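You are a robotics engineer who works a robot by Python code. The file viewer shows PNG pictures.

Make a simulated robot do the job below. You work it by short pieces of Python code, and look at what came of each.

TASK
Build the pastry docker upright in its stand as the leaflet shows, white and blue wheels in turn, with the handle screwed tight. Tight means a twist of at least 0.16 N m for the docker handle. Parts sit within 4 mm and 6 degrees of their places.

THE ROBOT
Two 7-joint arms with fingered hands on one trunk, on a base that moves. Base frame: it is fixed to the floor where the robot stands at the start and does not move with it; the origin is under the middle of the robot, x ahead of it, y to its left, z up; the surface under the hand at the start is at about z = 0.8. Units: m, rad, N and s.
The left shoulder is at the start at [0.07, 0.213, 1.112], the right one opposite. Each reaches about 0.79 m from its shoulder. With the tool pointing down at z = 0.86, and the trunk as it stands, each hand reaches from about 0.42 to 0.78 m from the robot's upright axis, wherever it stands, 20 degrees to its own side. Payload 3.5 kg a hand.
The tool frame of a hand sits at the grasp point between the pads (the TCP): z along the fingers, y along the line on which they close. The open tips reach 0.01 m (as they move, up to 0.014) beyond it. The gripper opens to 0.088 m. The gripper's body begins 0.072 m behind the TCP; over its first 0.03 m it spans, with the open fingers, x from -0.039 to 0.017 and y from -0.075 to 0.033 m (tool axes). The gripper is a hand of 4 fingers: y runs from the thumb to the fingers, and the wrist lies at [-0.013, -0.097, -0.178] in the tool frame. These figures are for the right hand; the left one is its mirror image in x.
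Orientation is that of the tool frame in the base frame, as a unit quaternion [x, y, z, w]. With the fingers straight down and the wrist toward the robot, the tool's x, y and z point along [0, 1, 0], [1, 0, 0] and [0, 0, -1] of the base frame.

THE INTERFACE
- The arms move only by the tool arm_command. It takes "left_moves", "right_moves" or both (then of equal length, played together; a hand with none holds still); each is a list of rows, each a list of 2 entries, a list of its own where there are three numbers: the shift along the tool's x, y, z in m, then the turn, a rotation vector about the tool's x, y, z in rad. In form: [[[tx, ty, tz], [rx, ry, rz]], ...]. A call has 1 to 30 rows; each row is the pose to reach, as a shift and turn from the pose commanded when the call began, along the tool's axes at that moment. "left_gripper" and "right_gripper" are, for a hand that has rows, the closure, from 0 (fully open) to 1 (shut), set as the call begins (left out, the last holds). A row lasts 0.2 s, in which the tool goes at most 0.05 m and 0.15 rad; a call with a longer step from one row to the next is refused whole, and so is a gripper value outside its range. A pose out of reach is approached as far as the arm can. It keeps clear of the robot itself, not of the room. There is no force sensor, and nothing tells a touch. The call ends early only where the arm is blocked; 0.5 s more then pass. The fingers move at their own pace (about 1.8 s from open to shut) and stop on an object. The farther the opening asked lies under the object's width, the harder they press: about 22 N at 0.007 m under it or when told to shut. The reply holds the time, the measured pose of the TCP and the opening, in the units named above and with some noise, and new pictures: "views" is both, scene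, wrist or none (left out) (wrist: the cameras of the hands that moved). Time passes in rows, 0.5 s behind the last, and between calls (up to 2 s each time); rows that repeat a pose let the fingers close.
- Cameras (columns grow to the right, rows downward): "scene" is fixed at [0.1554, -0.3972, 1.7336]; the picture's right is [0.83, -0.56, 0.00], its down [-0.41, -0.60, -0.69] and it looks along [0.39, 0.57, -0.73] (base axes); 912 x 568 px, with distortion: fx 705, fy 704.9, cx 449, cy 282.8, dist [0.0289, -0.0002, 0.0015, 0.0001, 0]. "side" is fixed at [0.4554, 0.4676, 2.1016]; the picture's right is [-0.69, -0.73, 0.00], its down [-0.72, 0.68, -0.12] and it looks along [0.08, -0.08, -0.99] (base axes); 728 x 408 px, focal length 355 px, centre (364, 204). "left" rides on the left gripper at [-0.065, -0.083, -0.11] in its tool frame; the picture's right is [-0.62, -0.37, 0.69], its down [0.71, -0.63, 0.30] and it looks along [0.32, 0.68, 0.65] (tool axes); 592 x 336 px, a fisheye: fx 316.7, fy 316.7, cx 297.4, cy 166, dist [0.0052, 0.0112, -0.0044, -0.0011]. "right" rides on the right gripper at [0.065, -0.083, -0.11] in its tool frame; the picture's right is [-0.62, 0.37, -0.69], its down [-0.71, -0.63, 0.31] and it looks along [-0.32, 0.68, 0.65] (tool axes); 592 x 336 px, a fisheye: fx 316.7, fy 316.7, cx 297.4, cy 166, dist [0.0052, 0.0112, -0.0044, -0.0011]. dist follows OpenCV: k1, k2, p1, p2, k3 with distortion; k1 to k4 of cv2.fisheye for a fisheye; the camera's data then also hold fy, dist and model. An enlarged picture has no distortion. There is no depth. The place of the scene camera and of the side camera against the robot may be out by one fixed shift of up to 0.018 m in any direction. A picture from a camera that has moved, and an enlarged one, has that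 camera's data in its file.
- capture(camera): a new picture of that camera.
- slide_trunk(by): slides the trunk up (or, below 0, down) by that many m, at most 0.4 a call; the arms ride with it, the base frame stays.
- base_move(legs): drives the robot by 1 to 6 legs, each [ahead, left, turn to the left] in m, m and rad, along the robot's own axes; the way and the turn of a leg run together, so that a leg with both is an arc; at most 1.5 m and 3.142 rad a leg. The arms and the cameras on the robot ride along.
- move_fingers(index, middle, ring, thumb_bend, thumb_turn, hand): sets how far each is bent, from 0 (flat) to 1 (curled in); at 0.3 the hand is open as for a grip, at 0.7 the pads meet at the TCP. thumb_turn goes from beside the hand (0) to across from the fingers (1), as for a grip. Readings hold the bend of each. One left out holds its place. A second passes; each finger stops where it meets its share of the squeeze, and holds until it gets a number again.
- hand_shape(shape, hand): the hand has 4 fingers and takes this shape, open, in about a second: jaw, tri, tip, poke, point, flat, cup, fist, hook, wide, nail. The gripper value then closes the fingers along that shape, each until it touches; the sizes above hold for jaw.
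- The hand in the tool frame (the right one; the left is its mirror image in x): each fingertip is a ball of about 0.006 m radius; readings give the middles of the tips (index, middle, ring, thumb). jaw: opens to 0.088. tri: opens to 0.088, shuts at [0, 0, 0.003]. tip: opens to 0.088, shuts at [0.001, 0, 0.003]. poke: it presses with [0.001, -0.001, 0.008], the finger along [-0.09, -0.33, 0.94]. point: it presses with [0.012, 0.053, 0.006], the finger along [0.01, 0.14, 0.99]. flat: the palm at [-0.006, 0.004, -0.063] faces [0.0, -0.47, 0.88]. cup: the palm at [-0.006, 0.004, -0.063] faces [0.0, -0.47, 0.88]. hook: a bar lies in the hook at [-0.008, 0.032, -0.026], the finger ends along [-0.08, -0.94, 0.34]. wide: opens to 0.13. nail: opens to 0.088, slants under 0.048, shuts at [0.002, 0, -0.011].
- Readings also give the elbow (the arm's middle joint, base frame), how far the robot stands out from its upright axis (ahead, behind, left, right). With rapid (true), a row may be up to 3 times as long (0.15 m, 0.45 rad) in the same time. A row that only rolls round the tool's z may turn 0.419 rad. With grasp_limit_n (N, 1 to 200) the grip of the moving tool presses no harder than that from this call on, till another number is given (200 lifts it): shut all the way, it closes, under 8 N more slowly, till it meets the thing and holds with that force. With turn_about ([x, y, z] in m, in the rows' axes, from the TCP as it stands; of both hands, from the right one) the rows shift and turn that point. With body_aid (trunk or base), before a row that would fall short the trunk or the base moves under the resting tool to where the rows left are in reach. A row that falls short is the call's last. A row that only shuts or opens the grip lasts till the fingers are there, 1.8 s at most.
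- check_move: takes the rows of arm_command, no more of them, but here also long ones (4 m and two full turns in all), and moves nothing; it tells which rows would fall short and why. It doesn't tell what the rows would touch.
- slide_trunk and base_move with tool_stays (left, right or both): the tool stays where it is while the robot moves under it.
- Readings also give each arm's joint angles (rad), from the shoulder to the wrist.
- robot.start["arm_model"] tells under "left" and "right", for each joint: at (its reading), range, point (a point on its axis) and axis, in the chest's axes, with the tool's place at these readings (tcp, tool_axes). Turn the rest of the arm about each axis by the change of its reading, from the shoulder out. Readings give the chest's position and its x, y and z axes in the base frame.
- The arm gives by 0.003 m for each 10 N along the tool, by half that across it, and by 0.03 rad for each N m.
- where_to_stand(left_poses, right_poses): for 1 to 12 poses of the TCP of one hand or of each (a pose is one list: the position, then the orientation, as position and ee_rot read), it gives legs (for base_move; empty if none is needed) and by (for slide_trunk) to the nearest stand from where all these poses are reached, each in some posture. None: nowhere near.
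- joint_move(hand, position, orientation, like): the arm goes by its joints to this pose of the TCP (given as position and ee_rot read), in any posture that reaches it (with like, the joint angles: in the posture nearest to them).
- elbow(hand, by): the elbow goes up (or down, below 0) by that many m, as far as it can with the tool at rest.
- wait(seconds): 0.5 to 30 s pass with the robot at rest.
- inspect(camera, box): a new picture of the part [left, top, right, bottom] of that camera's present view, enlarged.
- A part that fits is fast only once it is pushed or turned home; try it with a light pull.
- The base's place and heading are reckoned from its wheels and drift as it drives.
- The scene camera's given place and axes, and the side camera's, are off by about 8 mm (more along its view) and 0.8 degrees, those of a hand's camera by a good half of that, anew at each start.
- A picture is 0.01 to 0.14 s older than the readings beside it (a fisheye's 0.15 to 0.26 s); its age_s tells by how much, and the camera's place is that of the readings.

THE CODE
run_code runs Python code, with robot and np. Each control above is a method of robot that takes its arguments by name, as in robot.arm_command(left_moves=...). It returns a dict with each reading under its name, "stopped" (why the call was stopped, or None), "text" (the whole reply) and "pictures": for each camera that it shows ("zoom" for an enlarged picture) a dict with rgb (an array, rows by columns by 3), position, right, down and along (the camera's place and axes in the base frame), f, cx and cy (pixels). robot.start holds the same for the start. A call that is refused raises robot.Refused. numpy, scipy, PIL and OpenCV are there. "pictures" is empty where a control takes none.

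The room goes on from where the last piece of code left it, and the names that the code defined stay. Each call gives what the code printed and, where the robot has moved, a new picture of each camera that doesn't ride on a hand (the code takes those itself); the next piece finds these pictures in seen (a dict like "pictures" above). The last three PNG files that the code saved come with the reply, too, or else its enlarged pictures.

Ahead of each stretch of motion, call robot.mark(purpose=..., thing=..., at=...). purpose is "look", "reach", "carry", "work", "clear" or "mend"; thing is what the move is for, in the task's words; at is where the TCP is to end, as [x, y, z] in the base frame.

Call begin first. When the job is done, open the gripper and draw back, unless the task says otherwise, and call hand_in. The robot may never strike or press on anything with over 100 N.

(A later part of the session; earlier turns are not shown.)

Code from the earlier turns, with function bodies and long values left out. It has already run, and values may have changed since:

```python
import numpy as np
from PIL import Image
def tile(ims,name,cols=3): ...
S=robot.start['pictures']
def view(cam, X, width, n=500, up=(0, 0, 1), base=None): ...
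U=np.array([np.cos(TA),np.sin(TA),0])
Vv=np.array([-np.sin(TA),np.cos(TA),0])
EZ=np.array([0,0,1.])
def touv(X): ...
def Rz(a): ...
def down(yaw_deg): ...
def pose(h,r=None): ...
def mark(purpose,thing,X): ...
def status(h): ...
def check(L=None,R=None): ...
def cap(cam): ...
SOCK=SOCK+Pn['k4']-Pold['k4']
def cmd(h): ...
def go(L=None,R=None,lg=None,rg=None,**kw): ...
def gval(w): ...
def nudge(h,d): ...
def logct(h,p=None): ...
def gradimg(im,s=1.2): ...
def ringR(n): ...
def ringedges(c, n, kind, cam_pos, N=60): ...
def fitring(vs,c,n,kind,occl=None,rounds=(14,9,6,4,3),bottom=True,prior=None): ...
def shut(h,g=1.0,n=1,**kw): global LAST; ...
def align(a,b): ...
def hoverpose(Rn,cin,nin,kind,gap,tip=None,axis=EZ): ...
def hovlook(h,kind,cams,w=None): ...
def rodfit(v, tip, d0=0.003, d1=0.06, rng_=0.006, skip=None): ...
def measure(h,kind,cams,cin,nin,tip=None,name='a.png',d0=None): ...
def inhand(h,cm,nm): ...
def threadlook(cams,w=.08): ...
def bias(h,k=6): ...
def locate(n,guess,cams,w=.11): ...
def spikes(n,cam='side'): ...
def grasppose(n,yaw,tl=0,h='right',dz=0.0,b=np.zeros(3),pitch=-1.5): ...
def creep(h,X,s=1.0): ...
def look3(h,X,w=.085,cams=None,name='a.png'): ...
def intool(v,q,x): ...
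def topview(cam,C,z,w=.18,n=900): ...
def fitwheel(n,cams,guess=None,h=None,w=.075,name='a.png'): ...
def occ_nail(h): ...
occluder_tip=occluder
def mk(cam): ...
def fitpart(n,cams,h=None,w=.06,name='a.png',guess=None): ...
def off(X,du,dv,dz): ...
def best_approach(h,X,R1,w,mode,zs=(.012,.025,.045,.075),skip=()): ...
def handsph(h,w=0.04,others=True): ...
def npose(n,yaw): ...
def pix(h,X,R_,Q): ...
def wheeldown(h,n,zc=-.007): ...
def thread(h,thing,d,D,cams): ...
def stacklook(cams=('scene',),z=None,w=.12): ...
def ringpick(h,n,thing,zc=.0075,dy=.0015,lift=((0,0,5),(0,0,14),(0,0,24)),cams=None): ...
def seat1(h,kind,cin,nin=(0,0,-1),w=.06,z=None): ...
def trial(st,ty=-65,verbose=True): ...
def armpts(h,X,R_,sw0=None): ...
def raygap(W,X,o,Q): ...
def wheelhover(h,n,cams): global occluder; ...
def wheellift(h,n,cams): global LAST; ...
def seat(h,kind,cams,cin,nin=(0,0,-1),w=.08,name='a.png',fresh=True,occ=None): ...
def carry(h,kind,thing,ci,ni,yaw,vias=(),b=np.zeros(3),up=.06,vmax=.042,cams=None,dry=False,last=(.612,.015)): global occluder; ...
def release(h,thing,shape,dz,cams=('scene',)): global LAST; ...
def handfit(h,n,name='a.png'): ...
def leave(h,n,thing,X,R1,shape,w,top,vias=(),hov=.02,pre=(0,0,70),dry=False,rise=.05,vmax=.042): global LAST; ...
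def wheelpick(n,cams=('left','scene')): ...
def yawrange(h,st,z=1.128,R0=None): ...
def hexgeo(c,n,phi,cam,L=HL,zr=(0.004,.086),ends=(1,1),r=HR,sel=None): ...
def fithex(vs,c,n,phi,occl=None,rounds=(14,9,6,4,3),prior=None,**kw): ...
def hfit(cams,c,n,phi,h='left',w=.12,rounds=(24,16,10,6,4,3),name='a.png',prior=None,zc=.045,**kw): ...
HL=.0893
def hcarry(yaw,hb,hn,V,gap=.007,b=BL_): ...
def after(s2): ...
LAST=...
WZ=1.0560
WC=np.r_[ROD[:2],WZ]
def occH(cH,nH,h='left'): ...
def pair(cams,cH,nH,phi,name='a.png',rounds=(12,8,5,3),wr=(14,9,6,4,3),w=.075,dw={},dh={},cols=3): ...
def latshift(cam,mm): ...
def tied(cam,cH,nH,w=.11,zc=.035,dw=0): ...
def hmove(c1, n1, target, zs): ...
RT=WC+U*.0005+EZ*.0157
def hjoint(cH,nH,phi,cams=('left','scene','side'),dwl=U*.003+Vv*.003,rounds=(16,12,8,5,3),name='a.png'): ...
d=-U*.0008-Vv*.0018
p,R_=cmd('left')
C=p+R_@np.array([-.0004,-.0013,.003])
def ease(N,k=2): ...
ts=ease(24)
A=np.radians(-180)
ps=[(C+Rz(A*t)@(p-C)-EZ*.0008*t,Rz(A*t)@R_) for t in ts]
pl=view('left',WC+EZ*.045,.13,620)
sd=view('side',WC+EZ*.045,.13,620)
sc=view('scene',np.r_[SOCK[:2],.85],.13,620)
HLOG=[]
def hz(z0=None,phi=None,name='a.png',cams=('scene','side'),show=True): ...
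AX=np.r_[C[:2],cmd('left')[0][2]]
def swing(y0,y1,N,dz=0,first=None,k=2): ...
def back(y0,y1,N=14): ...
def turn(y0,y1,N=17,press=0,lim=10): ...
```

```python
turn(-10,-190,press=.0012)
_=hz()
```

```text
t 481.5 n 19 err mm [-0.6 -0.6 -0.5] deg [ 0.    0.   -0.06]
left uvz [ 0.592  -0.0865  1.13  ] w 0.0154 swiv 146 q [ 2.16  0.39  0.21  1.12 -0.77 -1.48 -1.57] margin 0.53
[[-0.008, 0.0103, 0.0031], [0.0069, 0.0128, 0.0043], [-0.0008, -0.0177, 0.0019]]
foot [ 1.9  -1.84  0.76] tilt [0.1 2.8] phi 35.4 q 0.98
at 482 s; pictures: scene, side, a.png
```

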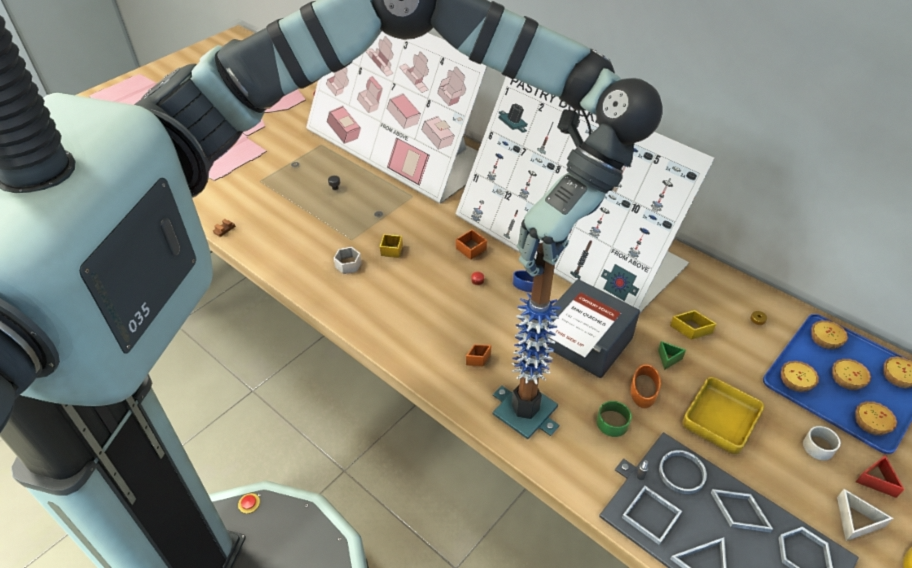

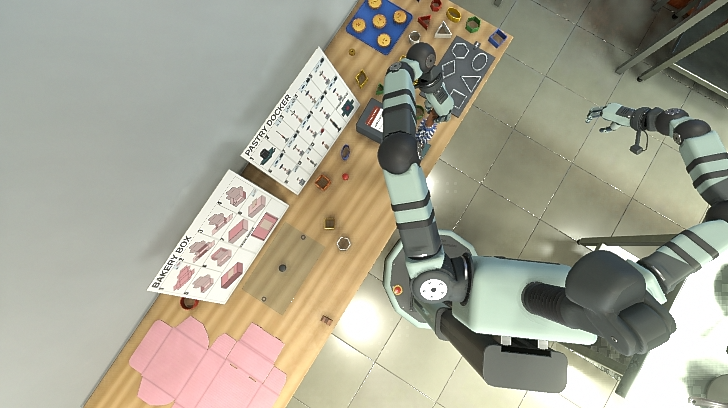

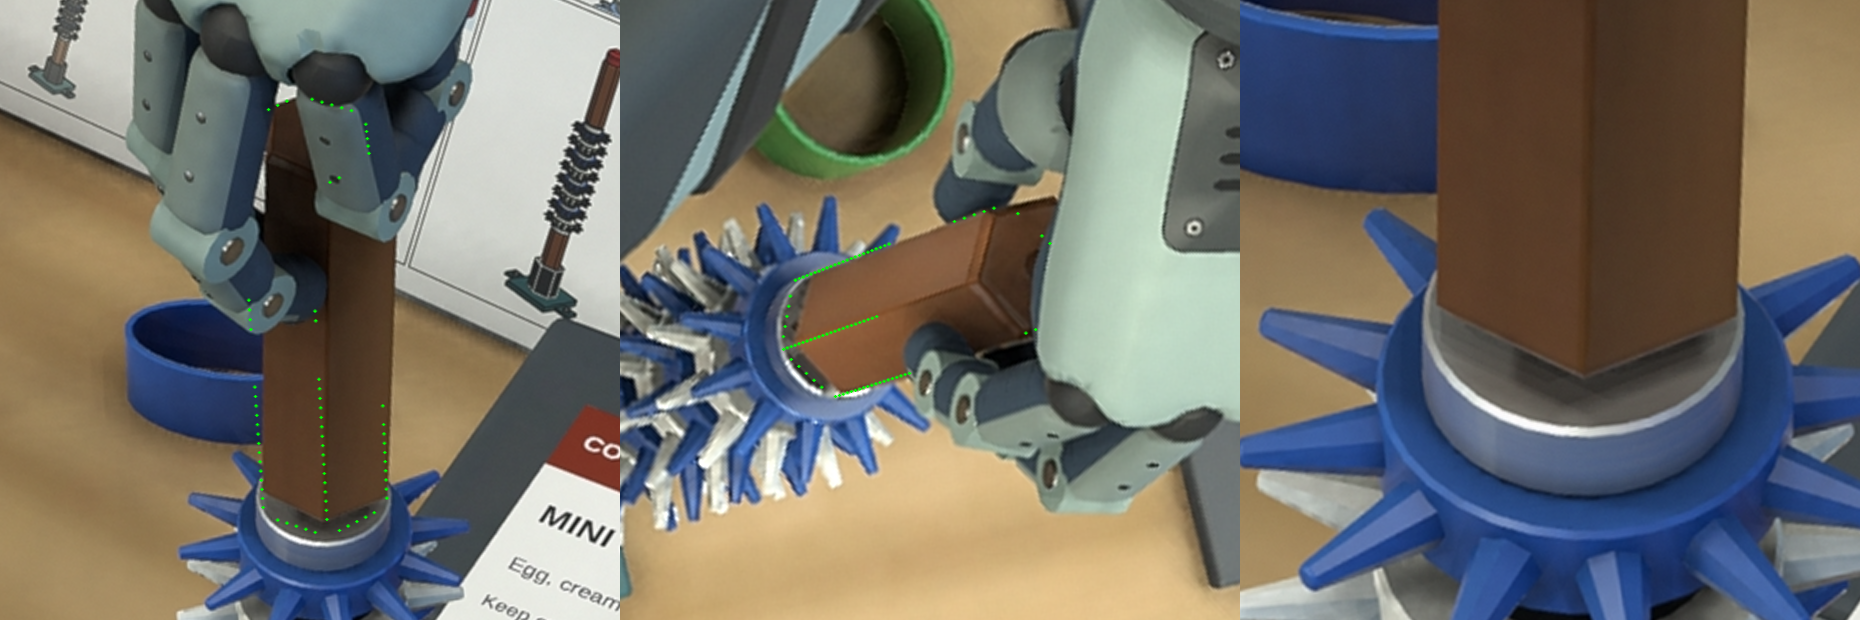

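```python
HLOG.pop()
S['scene']=cap('scene');S['side']=cap('side')
vs=[view(c_,WC+EZ*.05,.115,620) for c_ in('scene','side')]
c1,n1,p1,ims,q=fithex(vs,off(WC,1.8,-2,5.8),EZ+U*.008-Vv*.01,np.radians(33),occluder_tip('left'),rounds=(14,10,7,5,3),ends=(1,0),zr=(.003,.06),prior=lambda a,b:(b-EZ)/.03)
print((touv(c1-WC)*1e3).round(2),np.degrees(touv(n1)[:2]).round(1),np.degrees(p1),q)
p2,R2=pose('left');vl=view('left',WC+EZ*.06,.11,620)
cl,nl,pl,iml,q=fithex([vl],p2+R2@np.array([.003,.001,.069]),EZ,np.radians(33),occluder_tip('left'),rounds=(24,16,10,7,5,3),ends=(1,1),prior=lambda a,b:np.r_[(b-EZ)/.005,(a[2]-c1[2])/.0003])
g_=cl+nl*(p2[2]-.003-cl[2]);print('grip point in tool (left cam)',(R2.T@(g_-p2)*1e3).round(1),np.degrees(pl),q)
g_=c1+n1*(p2[2]-.003-c1[2]);print('grip point off the neutral axis',(touv(g_-WC)*1e3).round(1),(R2.T@(g_-WC)*1e3).round(1))
tile([Image.fromarray(i) for i in ims+iml],'a.png',3)
```

```text
[ 1.32 -2.38  5.81] [ 0.2 -0.9] 30.79339487022328 0.4624618771465668
grip point in tool (left cam) [4.1 0.8 3.2] 31.604050460129272 0.49284573158865475
grip point off the neutral axis [ 1.6 -3.4 71. ] [  3.1  -2.2 -71. ]
at 482 s; pictures: a.png
```

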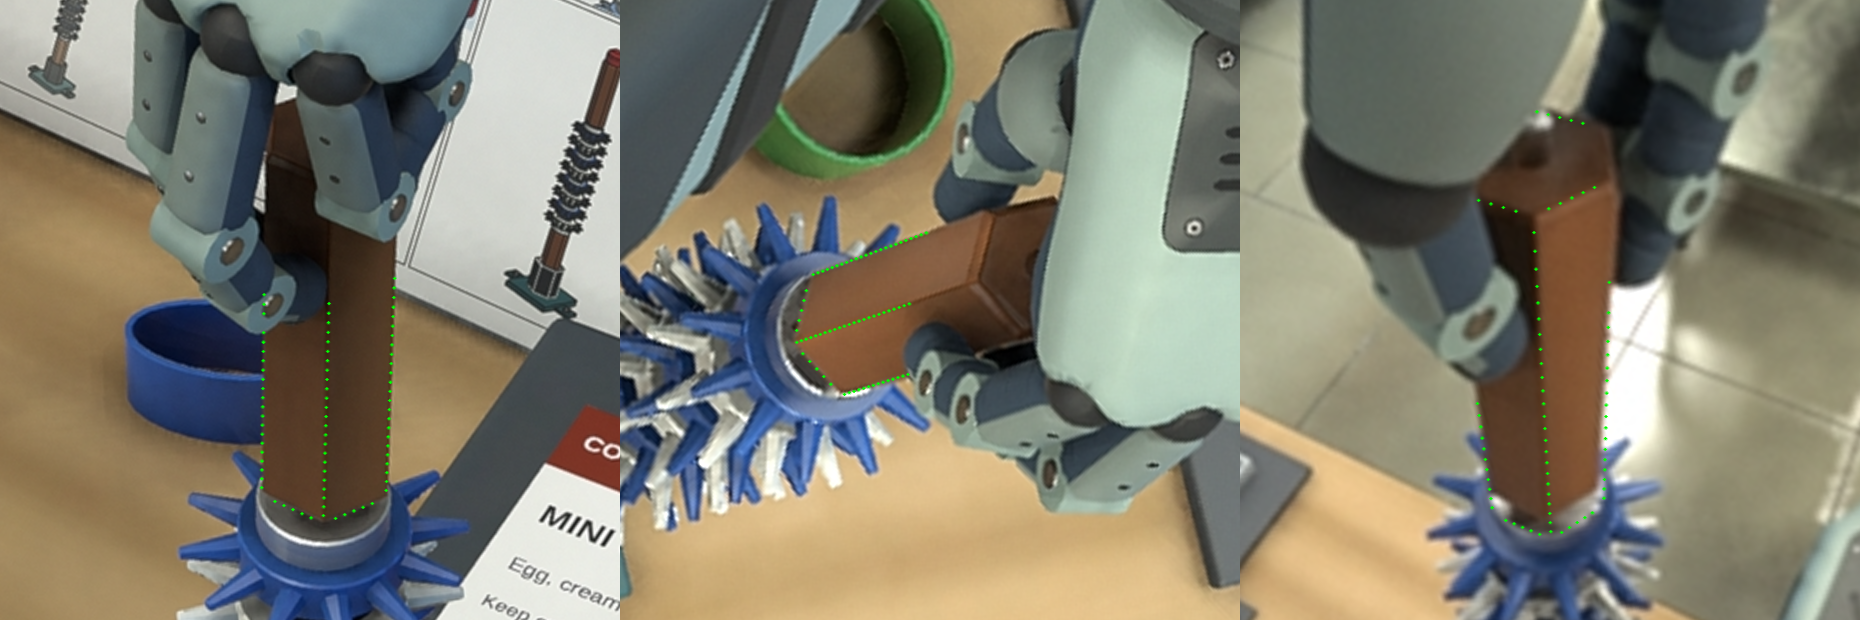

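```python
HLOG.append((.0058,31.,None))
SEAT=np.array([.0032,-.0018,0])
def seatpose(y,dz=0): R_=down(y);return AX-R_@SEAT+EZ*dz,R_
def back(y0,y1,N=14,dz=0):
    p,R_=cmd('left');mark('reach','handle',seatpose(y1,dz)[0])
    ts=ease(N);z0=p[2]-AX[2]
    ps=[(p,R_)]+[(AX+EZ*dz,down(y0+(y1-y0)*t)) for t in ts[:-1]]+[seatpose(y1,dz)]
    go(L=ps,lg=gval(.042),grasp_limit_n=20,quiet=True)
def turn(y0,y1,N=24,dz=0,lim=10,drop=.0007):
    p,R_=cmd('left');mark('work','handle',seatpose(y1,dz-drop)[0])
    go(L=[(p,R_)]+[seatpose(y0+(y1-y0)*t,dz-drop*t) for t in ease(N)],lg=1.0,grasp_limit_n=lim)
    print(np.array(LAST['left_fingertips'])[[0,1,3]].round(4).tolist())
def hz(z0=None,phi=None,name='a.png',show=True,dz=-.0007):
    S['scene']=cap('scene');S['side']=cap('side')
    z0=HLOG[-1][0]+dz if z0 is None else z0;phi=HLOG[-1][1] if phi is None else phi
    vs=[view(c_,WC+EZ*.05,.115,620) for c_ in('scene','side')];best=None
    for d0,dp in((0,0),(U*.0012-Vv*.002,0),(-U*.0012+Vv*.002,0),(0,12),(0,-12),(0,24),(0,-24)):
        r=fithex(vs,WC+EZ*z0+d0,EZ,np.radians(phi+dp),occluder_tip('left'),rounds=(12,8,5,3),ends=(1,0),zr=(.003,.05),prior=lambda a,b:(b-EZ)/.02)
        cnt=sum(int(((im[...,1]==255)&(im[...,0]<40)).sum()) for im in r[3][:1]);sc=cnt/(r[4]+.4)
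        if best is None or sc>best[0]: best=(sc,r)
    c1,n1,p1,ims,q=best[1];g=view('scene',WC,.05,620)
    if show: tile([Image.fromarray(i) for i in ims]+[Image.fromarray(g['rgb'])],name,3)
    d=touv(c1-WC)*1e3;print('foot',d.round(2),'tilt',np.degrees(touv(n1)[:2]).round(1),'phi %.1f q %.2f'%(np.degrees(p1),q))
    HLOG.append((c1[2]-WZ,np.degrees(p1),d));return c1,n1,p1
print(np.diff(np.r_[0,ease(14)]).round(3)*np.pi)
back(-190,-10,dz=-.001);print(LAST['time_s']);status('left')
_=hz(name='b.png',dz=0)
if abs(HLOG[-1][1]-31)<6:
    turn(-10,-190,dz=-.001);_=hz()
```

```text
[0.1005 0.2042 0.2545 0.2545 0.2545 0.2545 0.2545 0.2545 0.2545 0.2545 0.2545 0.2545 0.2042 0.1005]
486.3
left uvz [ 0.5919 -0.0888  1.1292] w 0.0423 swiv -172 q [ 2.63 -0.19  0.21  1.9   0.6  -0.38  0.91] margin 0.21
foot [0.25 0.42 5.79] tilt [-0.8 -0.4] phi 30.7 q 0.54
t 493.1 n 25 err mm [-3.  -0.6 -0.3] deg [-0.17  0.16  0.27]
left uvz [ 0.5885 -0.0825  1.1297] w 0.0143 swiv 147 q [ 2.18  0.39  0.19  1.15 -0.8  -1.46 -1.56] margin 0.54
[[-0.0071, 0.0084, 0.003], [0.0081, 0.0131, 0.0039], [0.0, -0.0177, 0.0021]]
foot [-0.26 -2.97  5.41] tilt [-0.7 -1. ] phi 33.2 q 0.29
at 493 s; pictures: scene, side, b.png, a.png
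```

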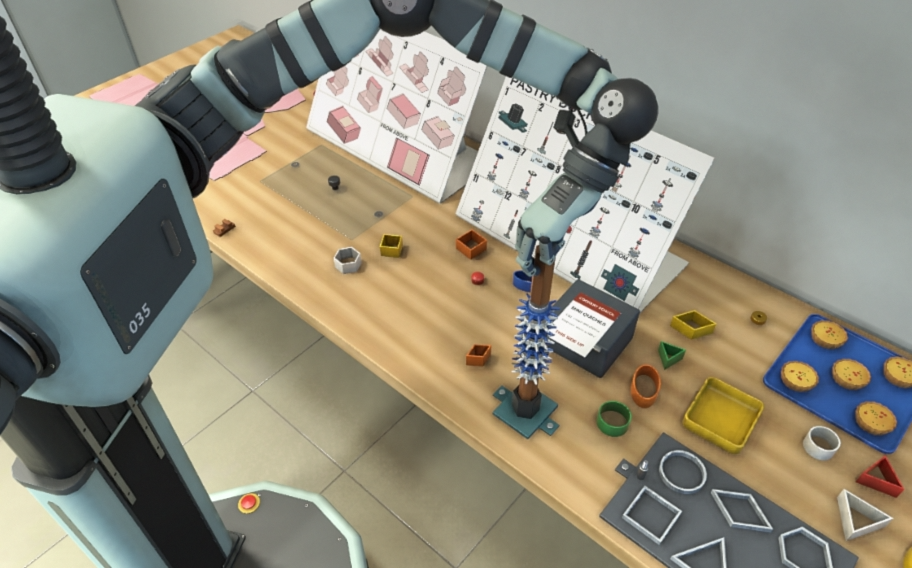

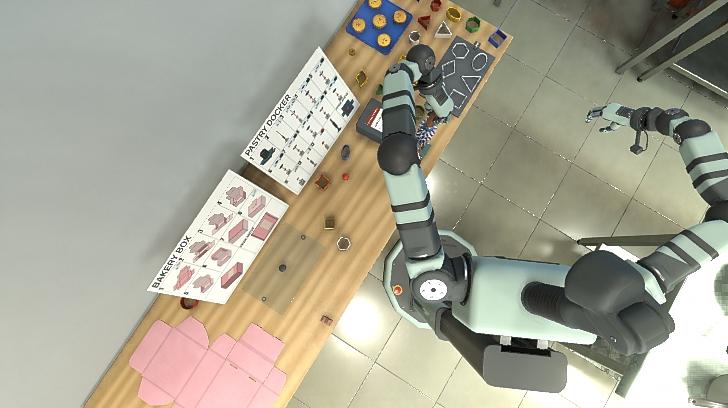

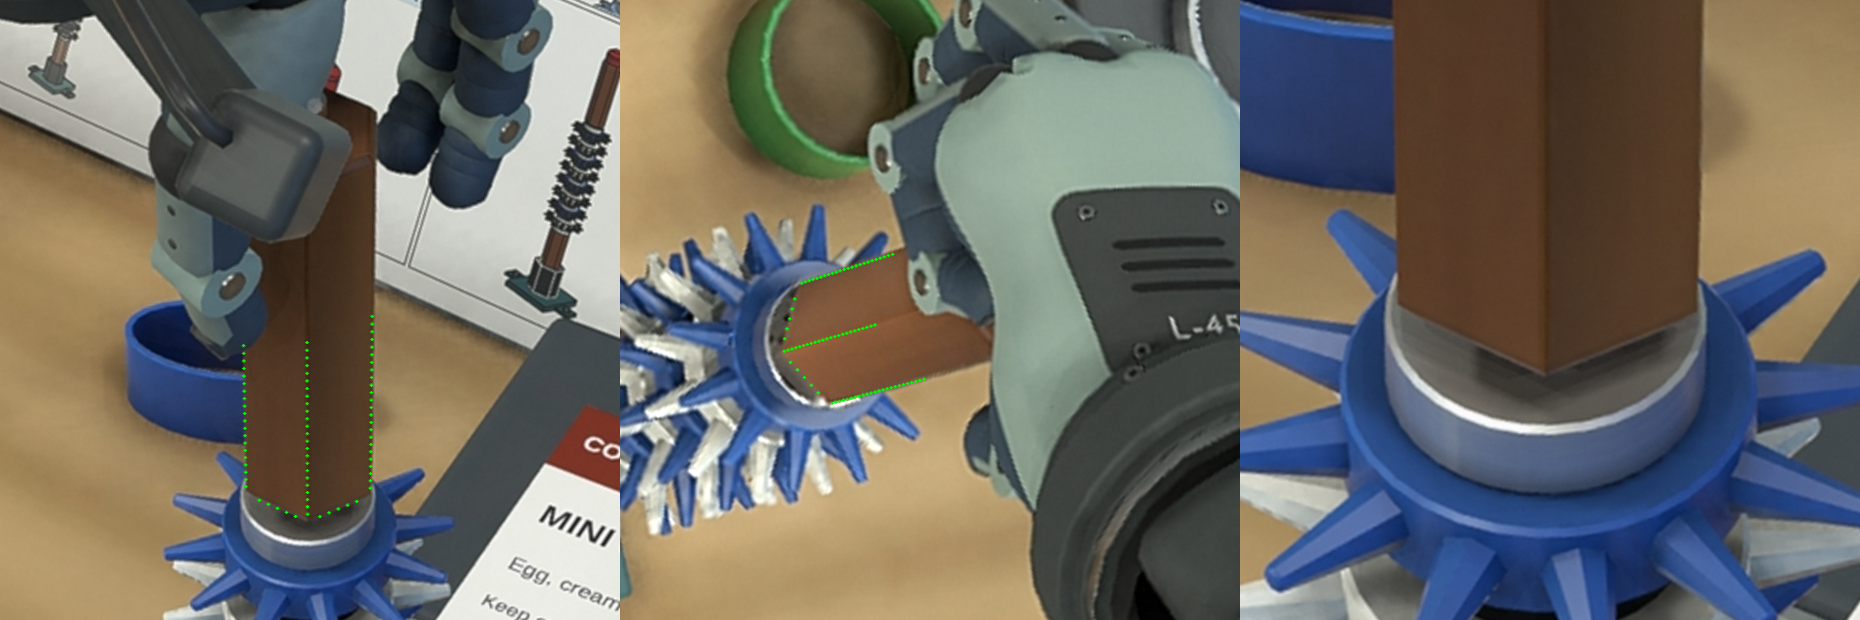

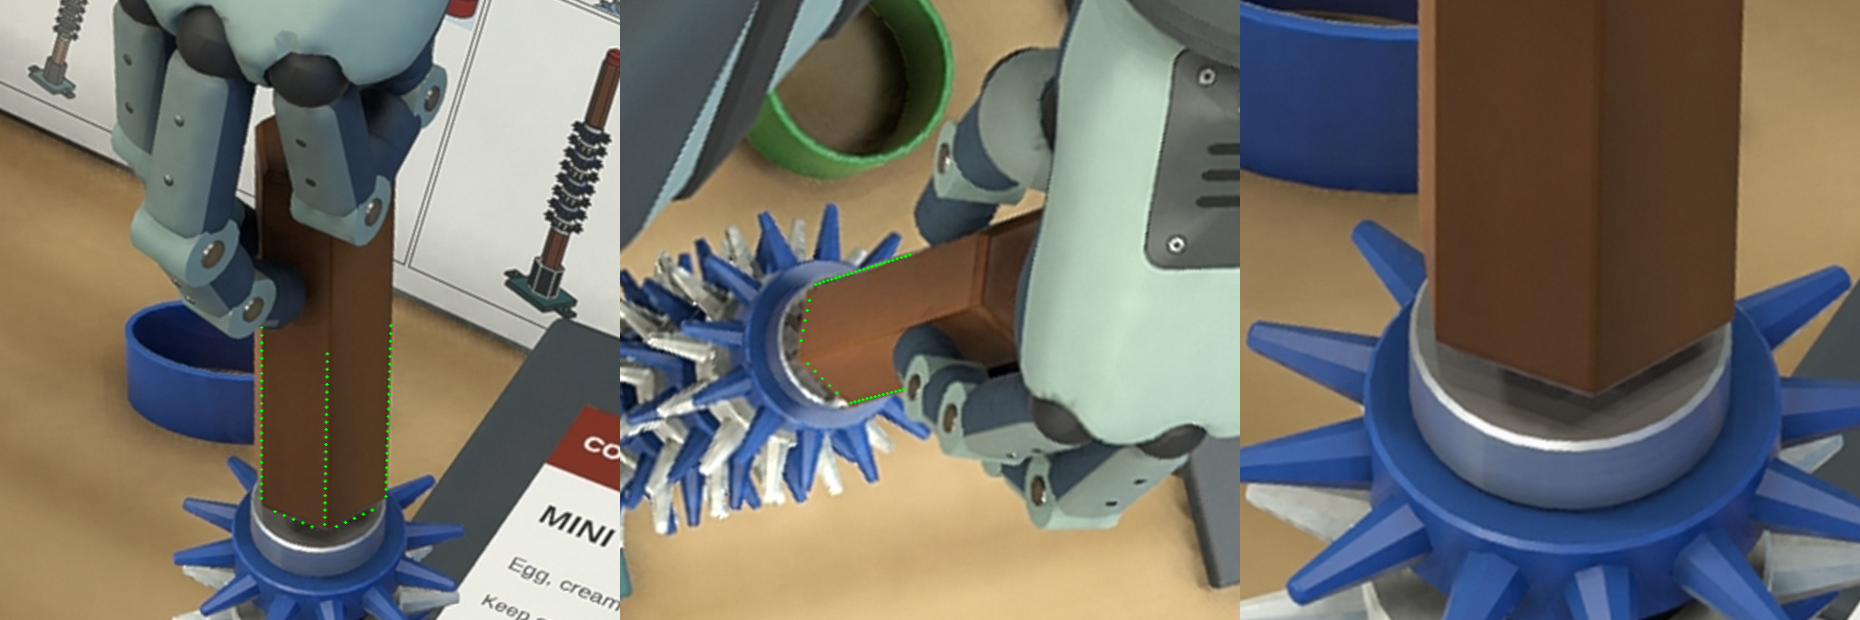

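```python
p,R_=cmd('left');top=(np.r_[AX[:2],1.178],down(-190))
mark('mend','handle',top[0])
go(L=[(p,R_),(np.r_[AX[:2],p[2]+.012],R_),(np.r_[AX[:2],p[2]+.034],R_),top],lg=gval(.044),grasp_limit_n=20)
HLOG[-1]=(.0052,38.,None)
_=hz(dz=0)
for y in(8,-2,-12):
    print(y,check(L=[(top[0],down(a)) for a in np.linspace(-190,y,10)[1:]]+[(np.r_[AX[:2],1.142],down(y))]+[(np.r_[AX[:2],1.141],down(a)) for a in np.linspace(y,-205,10)[1:]])[:200])
```

```text
t 495.9 n 4 err mm [-3.  -0.3  0.9] deg [-0.17  0.16  0.19]
left uvz [ 0.5898 -0.0856  1.1789] w 0.0449 swiv 139 q [ 2.22  0.44  0.33  1.09 -0.72 -1.61 -1.5 ] margin 0.40
foot [ 0.2  -0.4   2.39] tilt [-0.3 -0.1] phi 33.7 q 0.16
8 left hand would fall short: row 9, 10, 11 (row 9: joint 5, 7 at its end (1 is at the shoulder); short by 0.0 m and 0.82 rad; another posture of the arm reaches the last pose; with body_aid the robot l
-2 left hand would fall short: row 9, 10, 11 (row 9: the arm would meet the robot's body; short by 0.0 m and 0.995 rad; another posture of the arm reaches the last pose; with body_aid the robot looks for
-12 OK
at 496 s; pictures: scene, side, a.png
```

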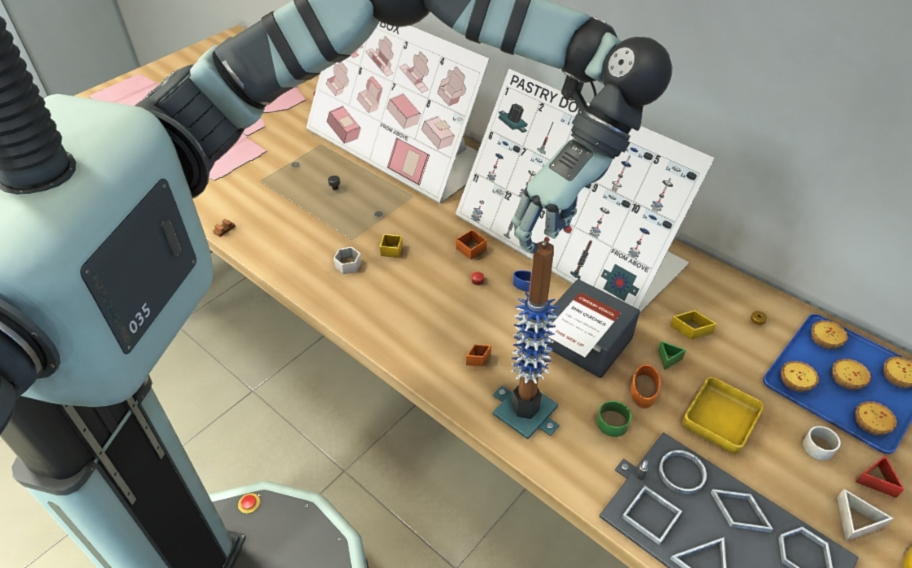

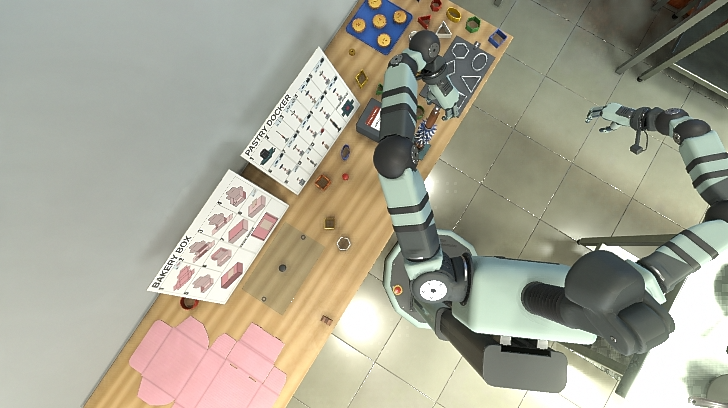

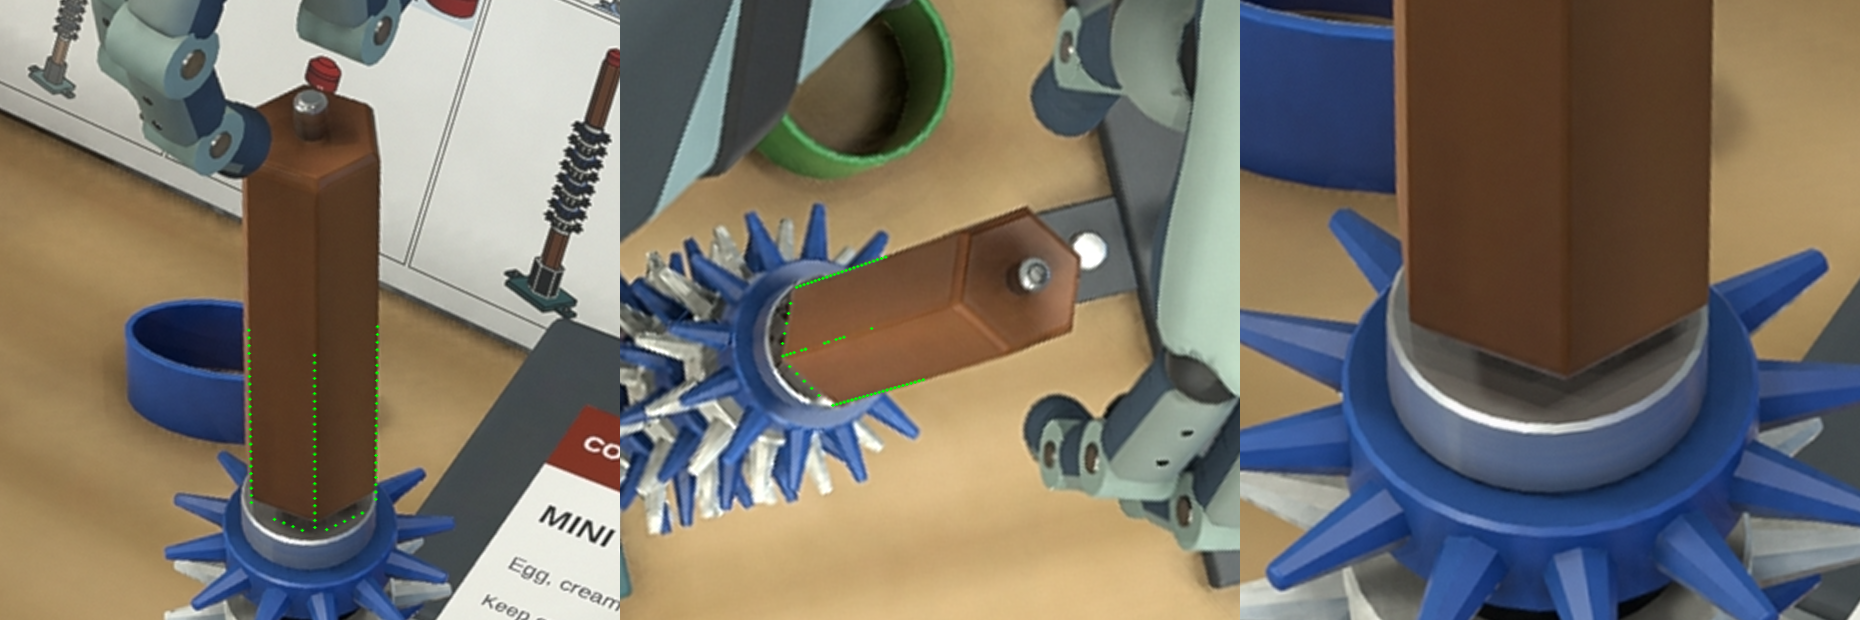

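```python
HLOG.pop()
def hz(z0=None,phi=None,name='a.png',show=True,dz=-.0006,ends=(1,1),tries=((0,0),(0,5),(0,-5))):
    S['scene']=cap('scene');S['side']=cap('side')
    z0=HLOG[-1][0]+dz if z0 is None else z0;phi=HLOG[-1][1] if phi is None else phi
    vs=[view(c_,WC+EZ*.05,.115,620) for c_ in('scene','side')];best=None;oc=occluder_tip('left')
    for d0,dp in tries:
        r=fithex(vs,WC+EZ*z0+d0,EZ,np.radians(phi+dp),oc,rounds=(9,6,4),ends=(0,0),zr=(.003,.06),prior=lambda a,b:np.r_[(b-EZ)/.02,(a[2]-WZ-z0)/.0002])
        r=fithex(vs,r[0],r[1],r[2],oc,rounds=(4,3,3),ends=ends,zr=(.003,.06),prior=lambda a,b:(b-EZ)/.02)
        cnt=sum(int(((im[...,1]==255)&(im[...,0]<40)).sum()) for im in r[3][:1]);sc=cnt/(r[4]+.6)
        if best is None or sc>best[0]: best=(sc,r)
    c1,n1,p1,ims,q=best[1];g=view('scene',WC,.05,620)
    if show: tile([Image.fromarray(i) for i in ims]+[Image.fromarray(g['rgb'])],name,3)
    d=touv(c1-WC)*1e3;print('foot',d.round(2),'tilt',np.degrees(touv(n1)[:2]).round(1),'phi %.1f q %.2f'%(np.degrees(p1),q))
    HLOG.append((c1[2]-WZ,np.degrees(p1),d));return c1,n1,p1
_=hz(.0052,37.5,name='b.png')
ys=HLOG[-1][1]-90;AX[2]=WZ+HLOG[-1][0]+HL-.0085;print(ys,AX[2])
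if abs(HLOG[-1][1]-37)<3 and abs(HLOG[-1][0]-.0052)<.0007:
    mark('reach','handle',AX)
    LAST=robot.hand_shape(shape='tip',hand='left')
    p,R_=cmd('left')
    ps=[(p,down(-190+(ys+190)*t)) for t in ease(11)]+[(np.r_[AX[:2],z],down(ys)) for z in(p[2]-.010,AX[2]+.012,AX[2]+.006)]
    go(L=ps,lg=gval(.040),grasp_limit_n=20);print(LAST['left_fingertips'])
    _=look3('left',AX+EZ*.005,.09,cams=('scene','left','side'))
```

```text
foot [0.36 0.4  5.07] tilt [-0.2 -0.3] phi 37.0 q 0.53
-53.021144962462536 1.1418656651330934
t 500.6 n 14 err mm [-2.4  0.1 -0.2] deg [ 0.15 -0.05 -0.29]
left uvz [ 0.5905 -0.0854  1.1477] w 0.0393 swiv 176 q [ 2.78  0.06  0.1   2.08  0.23 -0.06  0.13] margin 0.19
[[-0.0003, 0.0269, 0.003], [0.0083, -0.0033, -0.0389], [0.0216, -0.0057, -0.0458], [0.0006, -0.0273, 0.0015]]
at 501 s; pictures: scene, side, b.png, a.png
```

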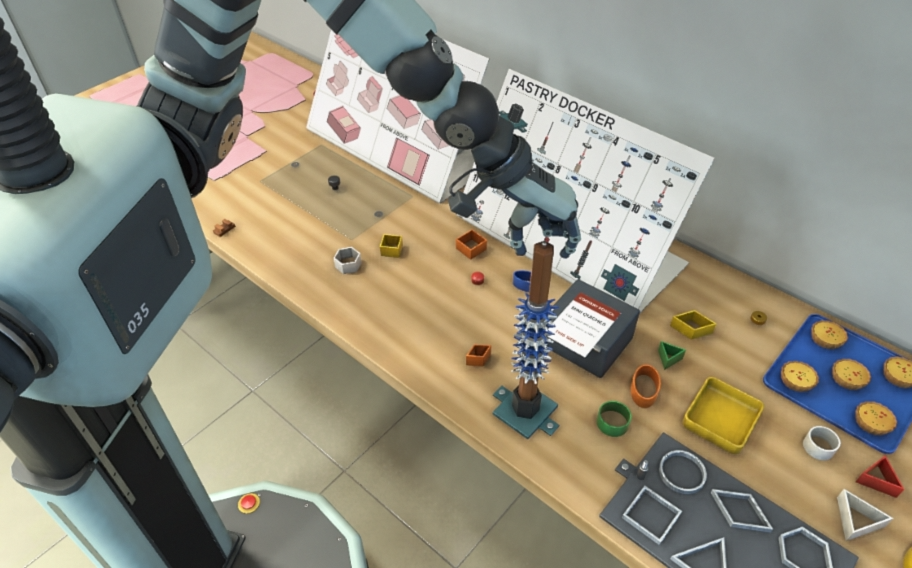

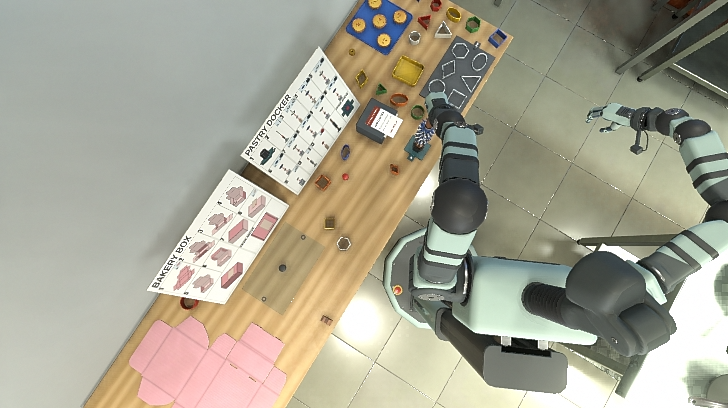

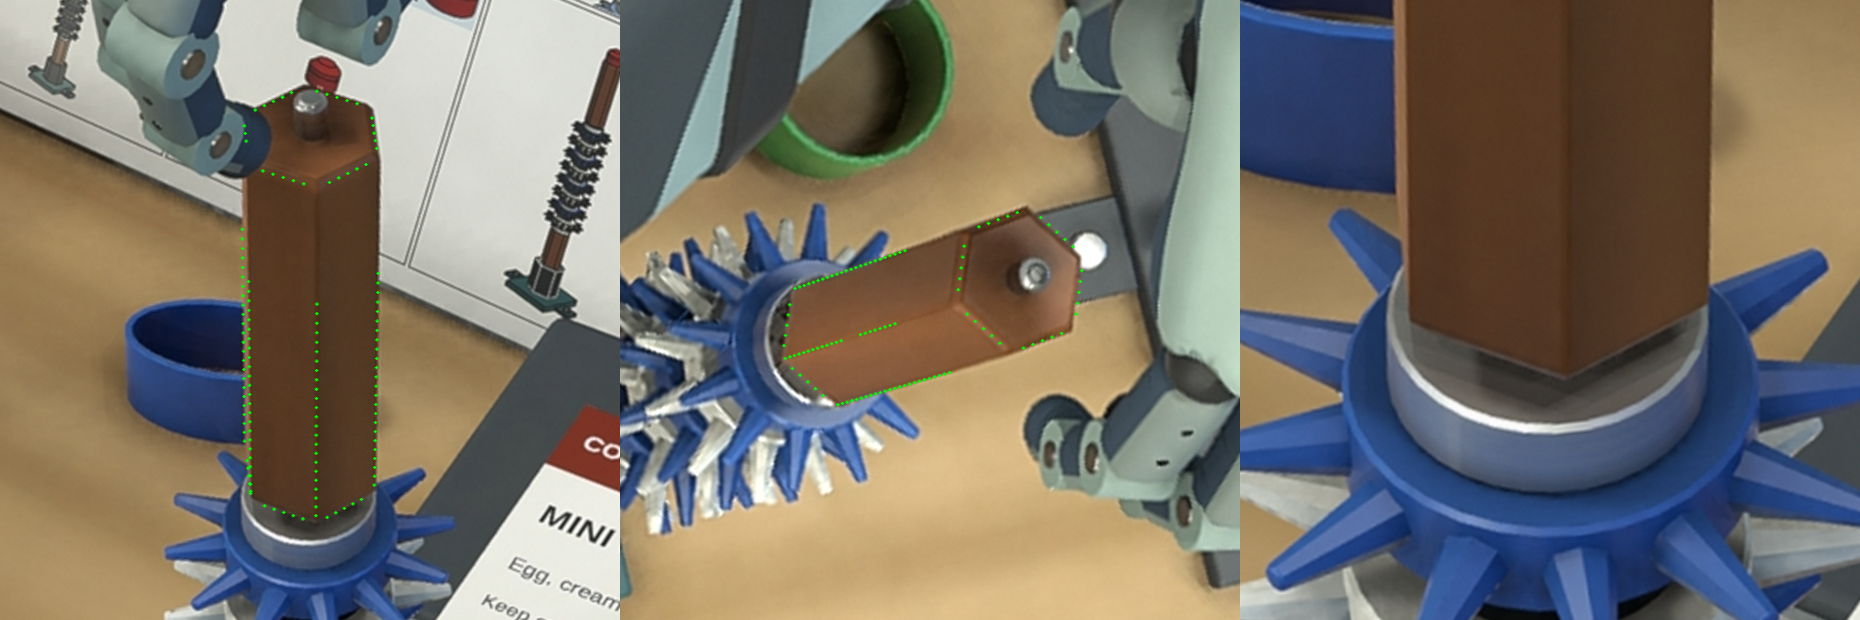

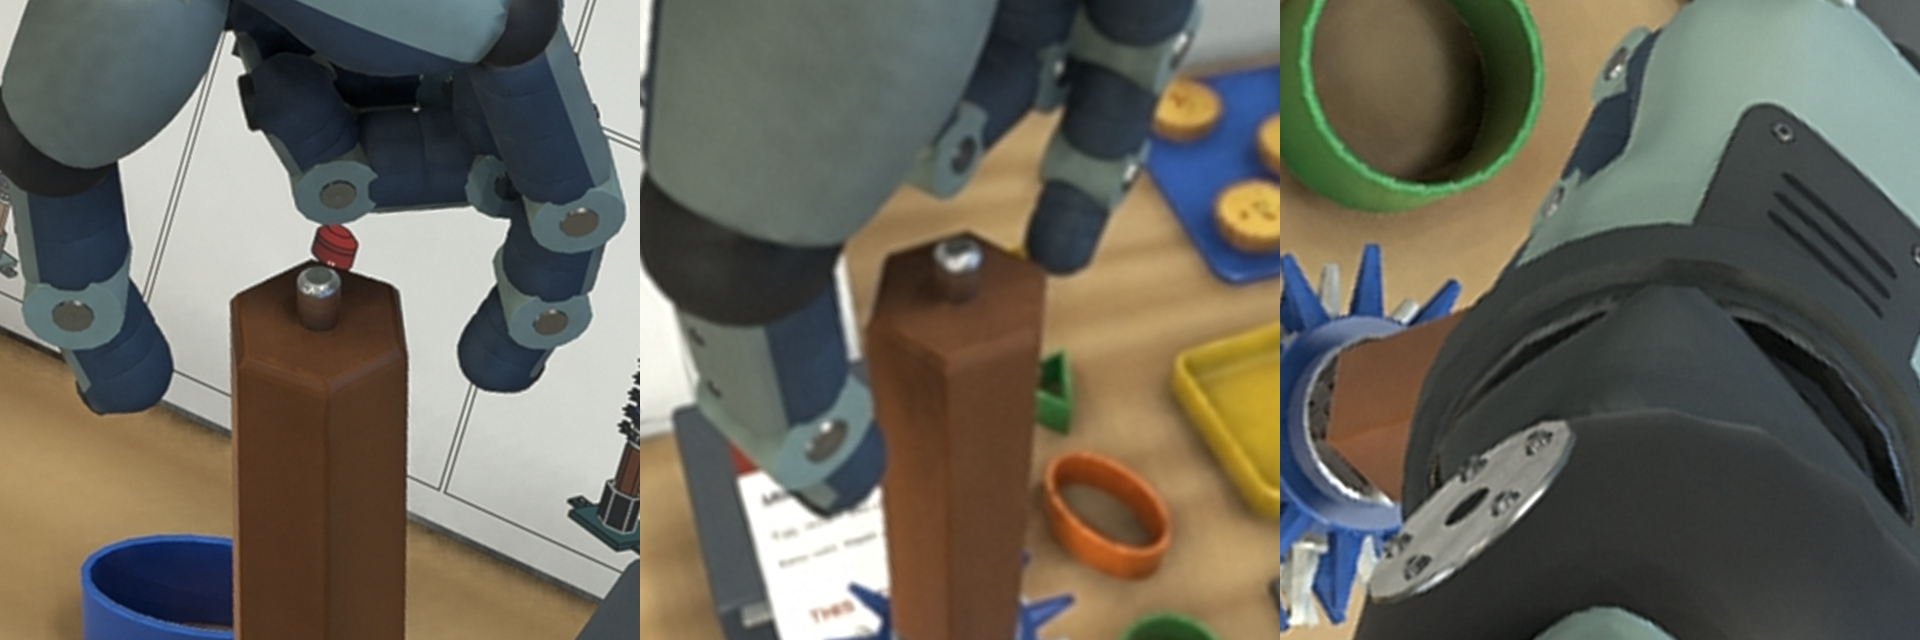

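```python
AX[2]+=.001
def turn(y0,y1,N=17,lim=12,pre=False):
    p,R_=cmd('left');mark('work','handle',AX)
    go(L=[(p,R_)]+swing(y0,y1,N),lg=1.0,grasp_limit_n=lim)
    print(np.array(LAST['left_fingertips'])[[0,3]].round(4).tolist())
go(L=[(AX,down(ys))],lg=gval(.034),quiet=True)
turn(ys,-200,14)
_=hz(phi=(-200+30)%60+3,ends=(1,0),dz=-.0005,tries=((0,0),(0,8),(0,16)))
Image.fromarray(view('left',AX,.09,620)['rgb']).save('b.png')
```

```text
t 506.2 n 15 err mm [-1.1 -0.1  0.7] deg [-0.25 -0.07  0.06]
left uvz [ 0.5917 -0.0859  1.1436] w 0.0209 swiv 141 q [ 2.12  0.39  0.3   1.04 -0.8  -1.65 -1.62] margin 0.36
[[-0.0008, 0.0152, 0.0026], [0.0012, -0.0157, 0.0025]]
foot [-0.17 -0.59  4.4 ] tilt [-0.3 -0.4] phi 8.6 q 0.52
at 506 s; pictures: scene, side, a.png, b.png
```

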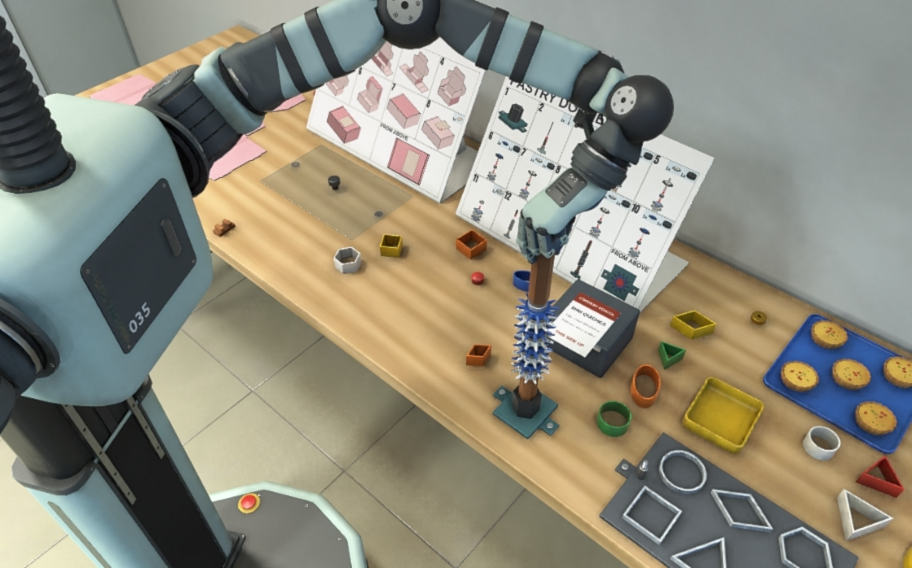

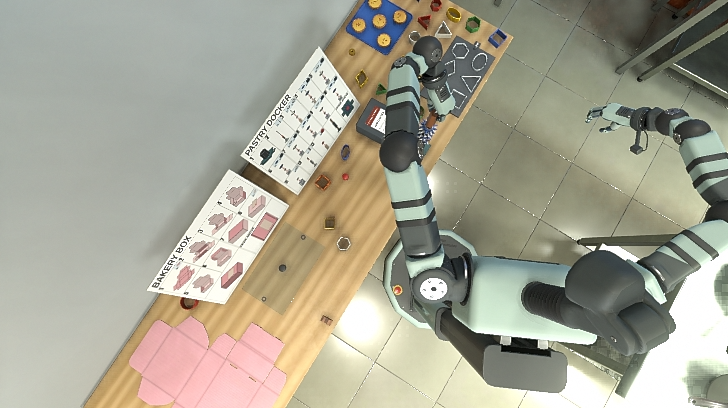

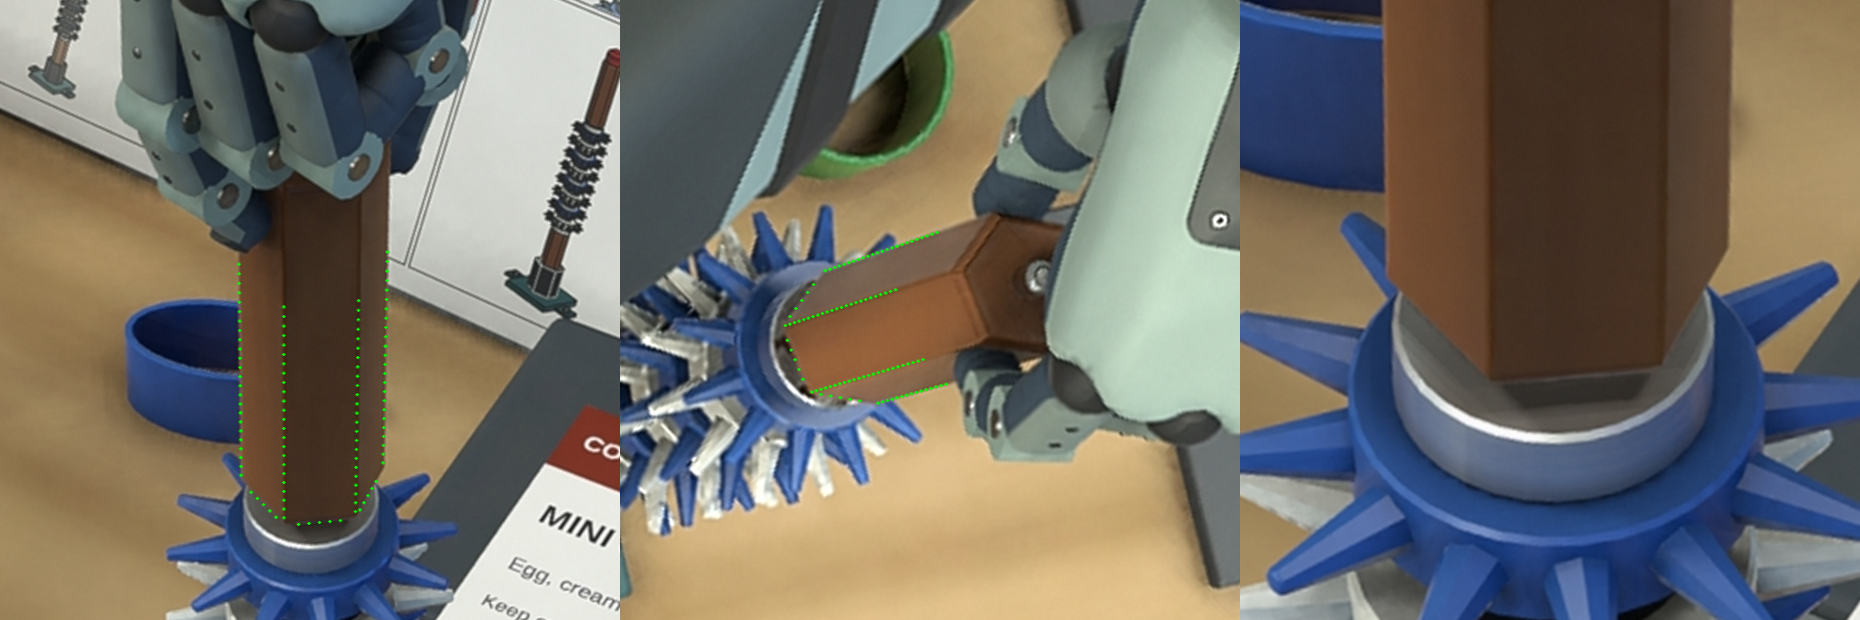

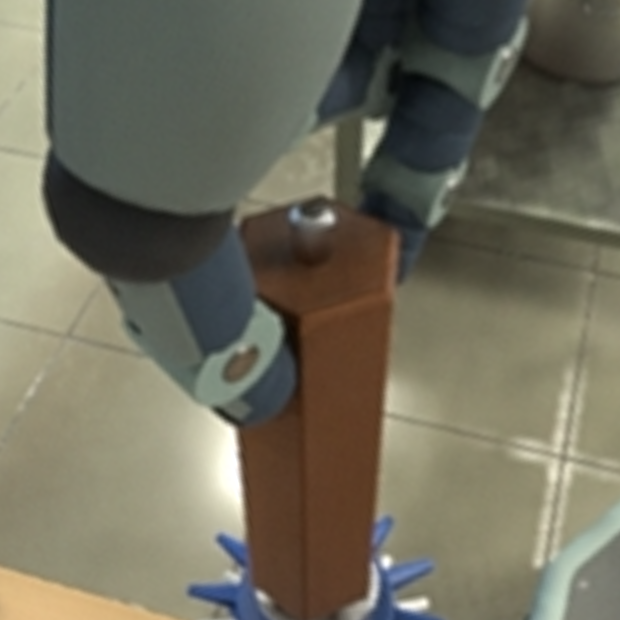

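```python
def back(y0,y1,N=13,dz=0):
    p,R_=cmd('left');AX[2]+=dz;mark('reach','handle',AX)
    go(L=[(p,R_)]+([(AX,down(y0))] if dz else [])+swing(y0,y1,N),lg=gval(.038),grasp_limit_n=20,quiet=True)
def cycles(n,zstop=.0010):
    for i in range(n):
        z0=HLOG[-1][0]
        if z0<zstop: print('near the seat');break
        zt=WZ+z0+HL-.0075
        back(-200,-20,dz=zt-AX[2] if AX[2]-zt>.0011 else 0)
        turn(-20,-200,16)
        hz(phi=9.,ends=(1,0),dz=-.00065,tries=((0,0),(0,10),(0,20),(0,-15)))
        z1,ph1,d=HLOG[-1]
        if abs(ph1-9)>6 or not .0002<z0-z1<.0012 or np.hypot(*d[:2])>2.2: print('CHECK');break
cycles(3)
```

```text
t 516.4 n 17 err mm [-2.3 -0.2 -1.1] deg [ 0.08 -0.08  0.06]
left uvz [ 0.5905 -0.0857  1.1418] w 0.0182 swiv 140 q [ 2.11  0.39  0.31  1.02 -0.81 -1.66 -1.6 ] margin 0.35
[[0.0003, 0.0135, 0.0035], [0.0002, -0.0169, 0.0021]]
foot [ 0.7  -0.97  3.93] tilt [-0.2 -0.7] phi 10.1 q 0.68
t 526.3 n 17 err mm [-3.3 -0.6 -0.1] deg [ 0.15 -0.17  0.06]
left uvz [ 0.5894 -0.0858  1.1417] w 0.0175 swiv 140 q [ 2.11  0.39  0.32  1.02 -0.82 -1.66 -1.59] margin 0.35
[[0.0002, 0.0132, 0.0031], [-0.0008, -0.018, 0.0017]]
foot [ 0.19 -1.57  3.41] tilt [ 0.  -0.6] phi 12.4 q 0.54
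t 535.4 n 17 err mm [-4.5  0.2 -2.2] deg [ 0.07 -0.25 -0.19]
left uvz [ 0.5885 -0.0848  1.1396] w 0.0167 swiv 140 q [ 2.1   0.39  0.31  1.02 -0.84 -1.66 -1.58] margin 0.35
[[-0.0002, 0.0123, 0.004], [-0.0004, -0.018, 0.0022]]
foot [-0.06 -0.72  2.82] tilt [-0.1 -0.3] phi 13.9 q 0.53
at 535 s; pictures: scene, side, a.png
```

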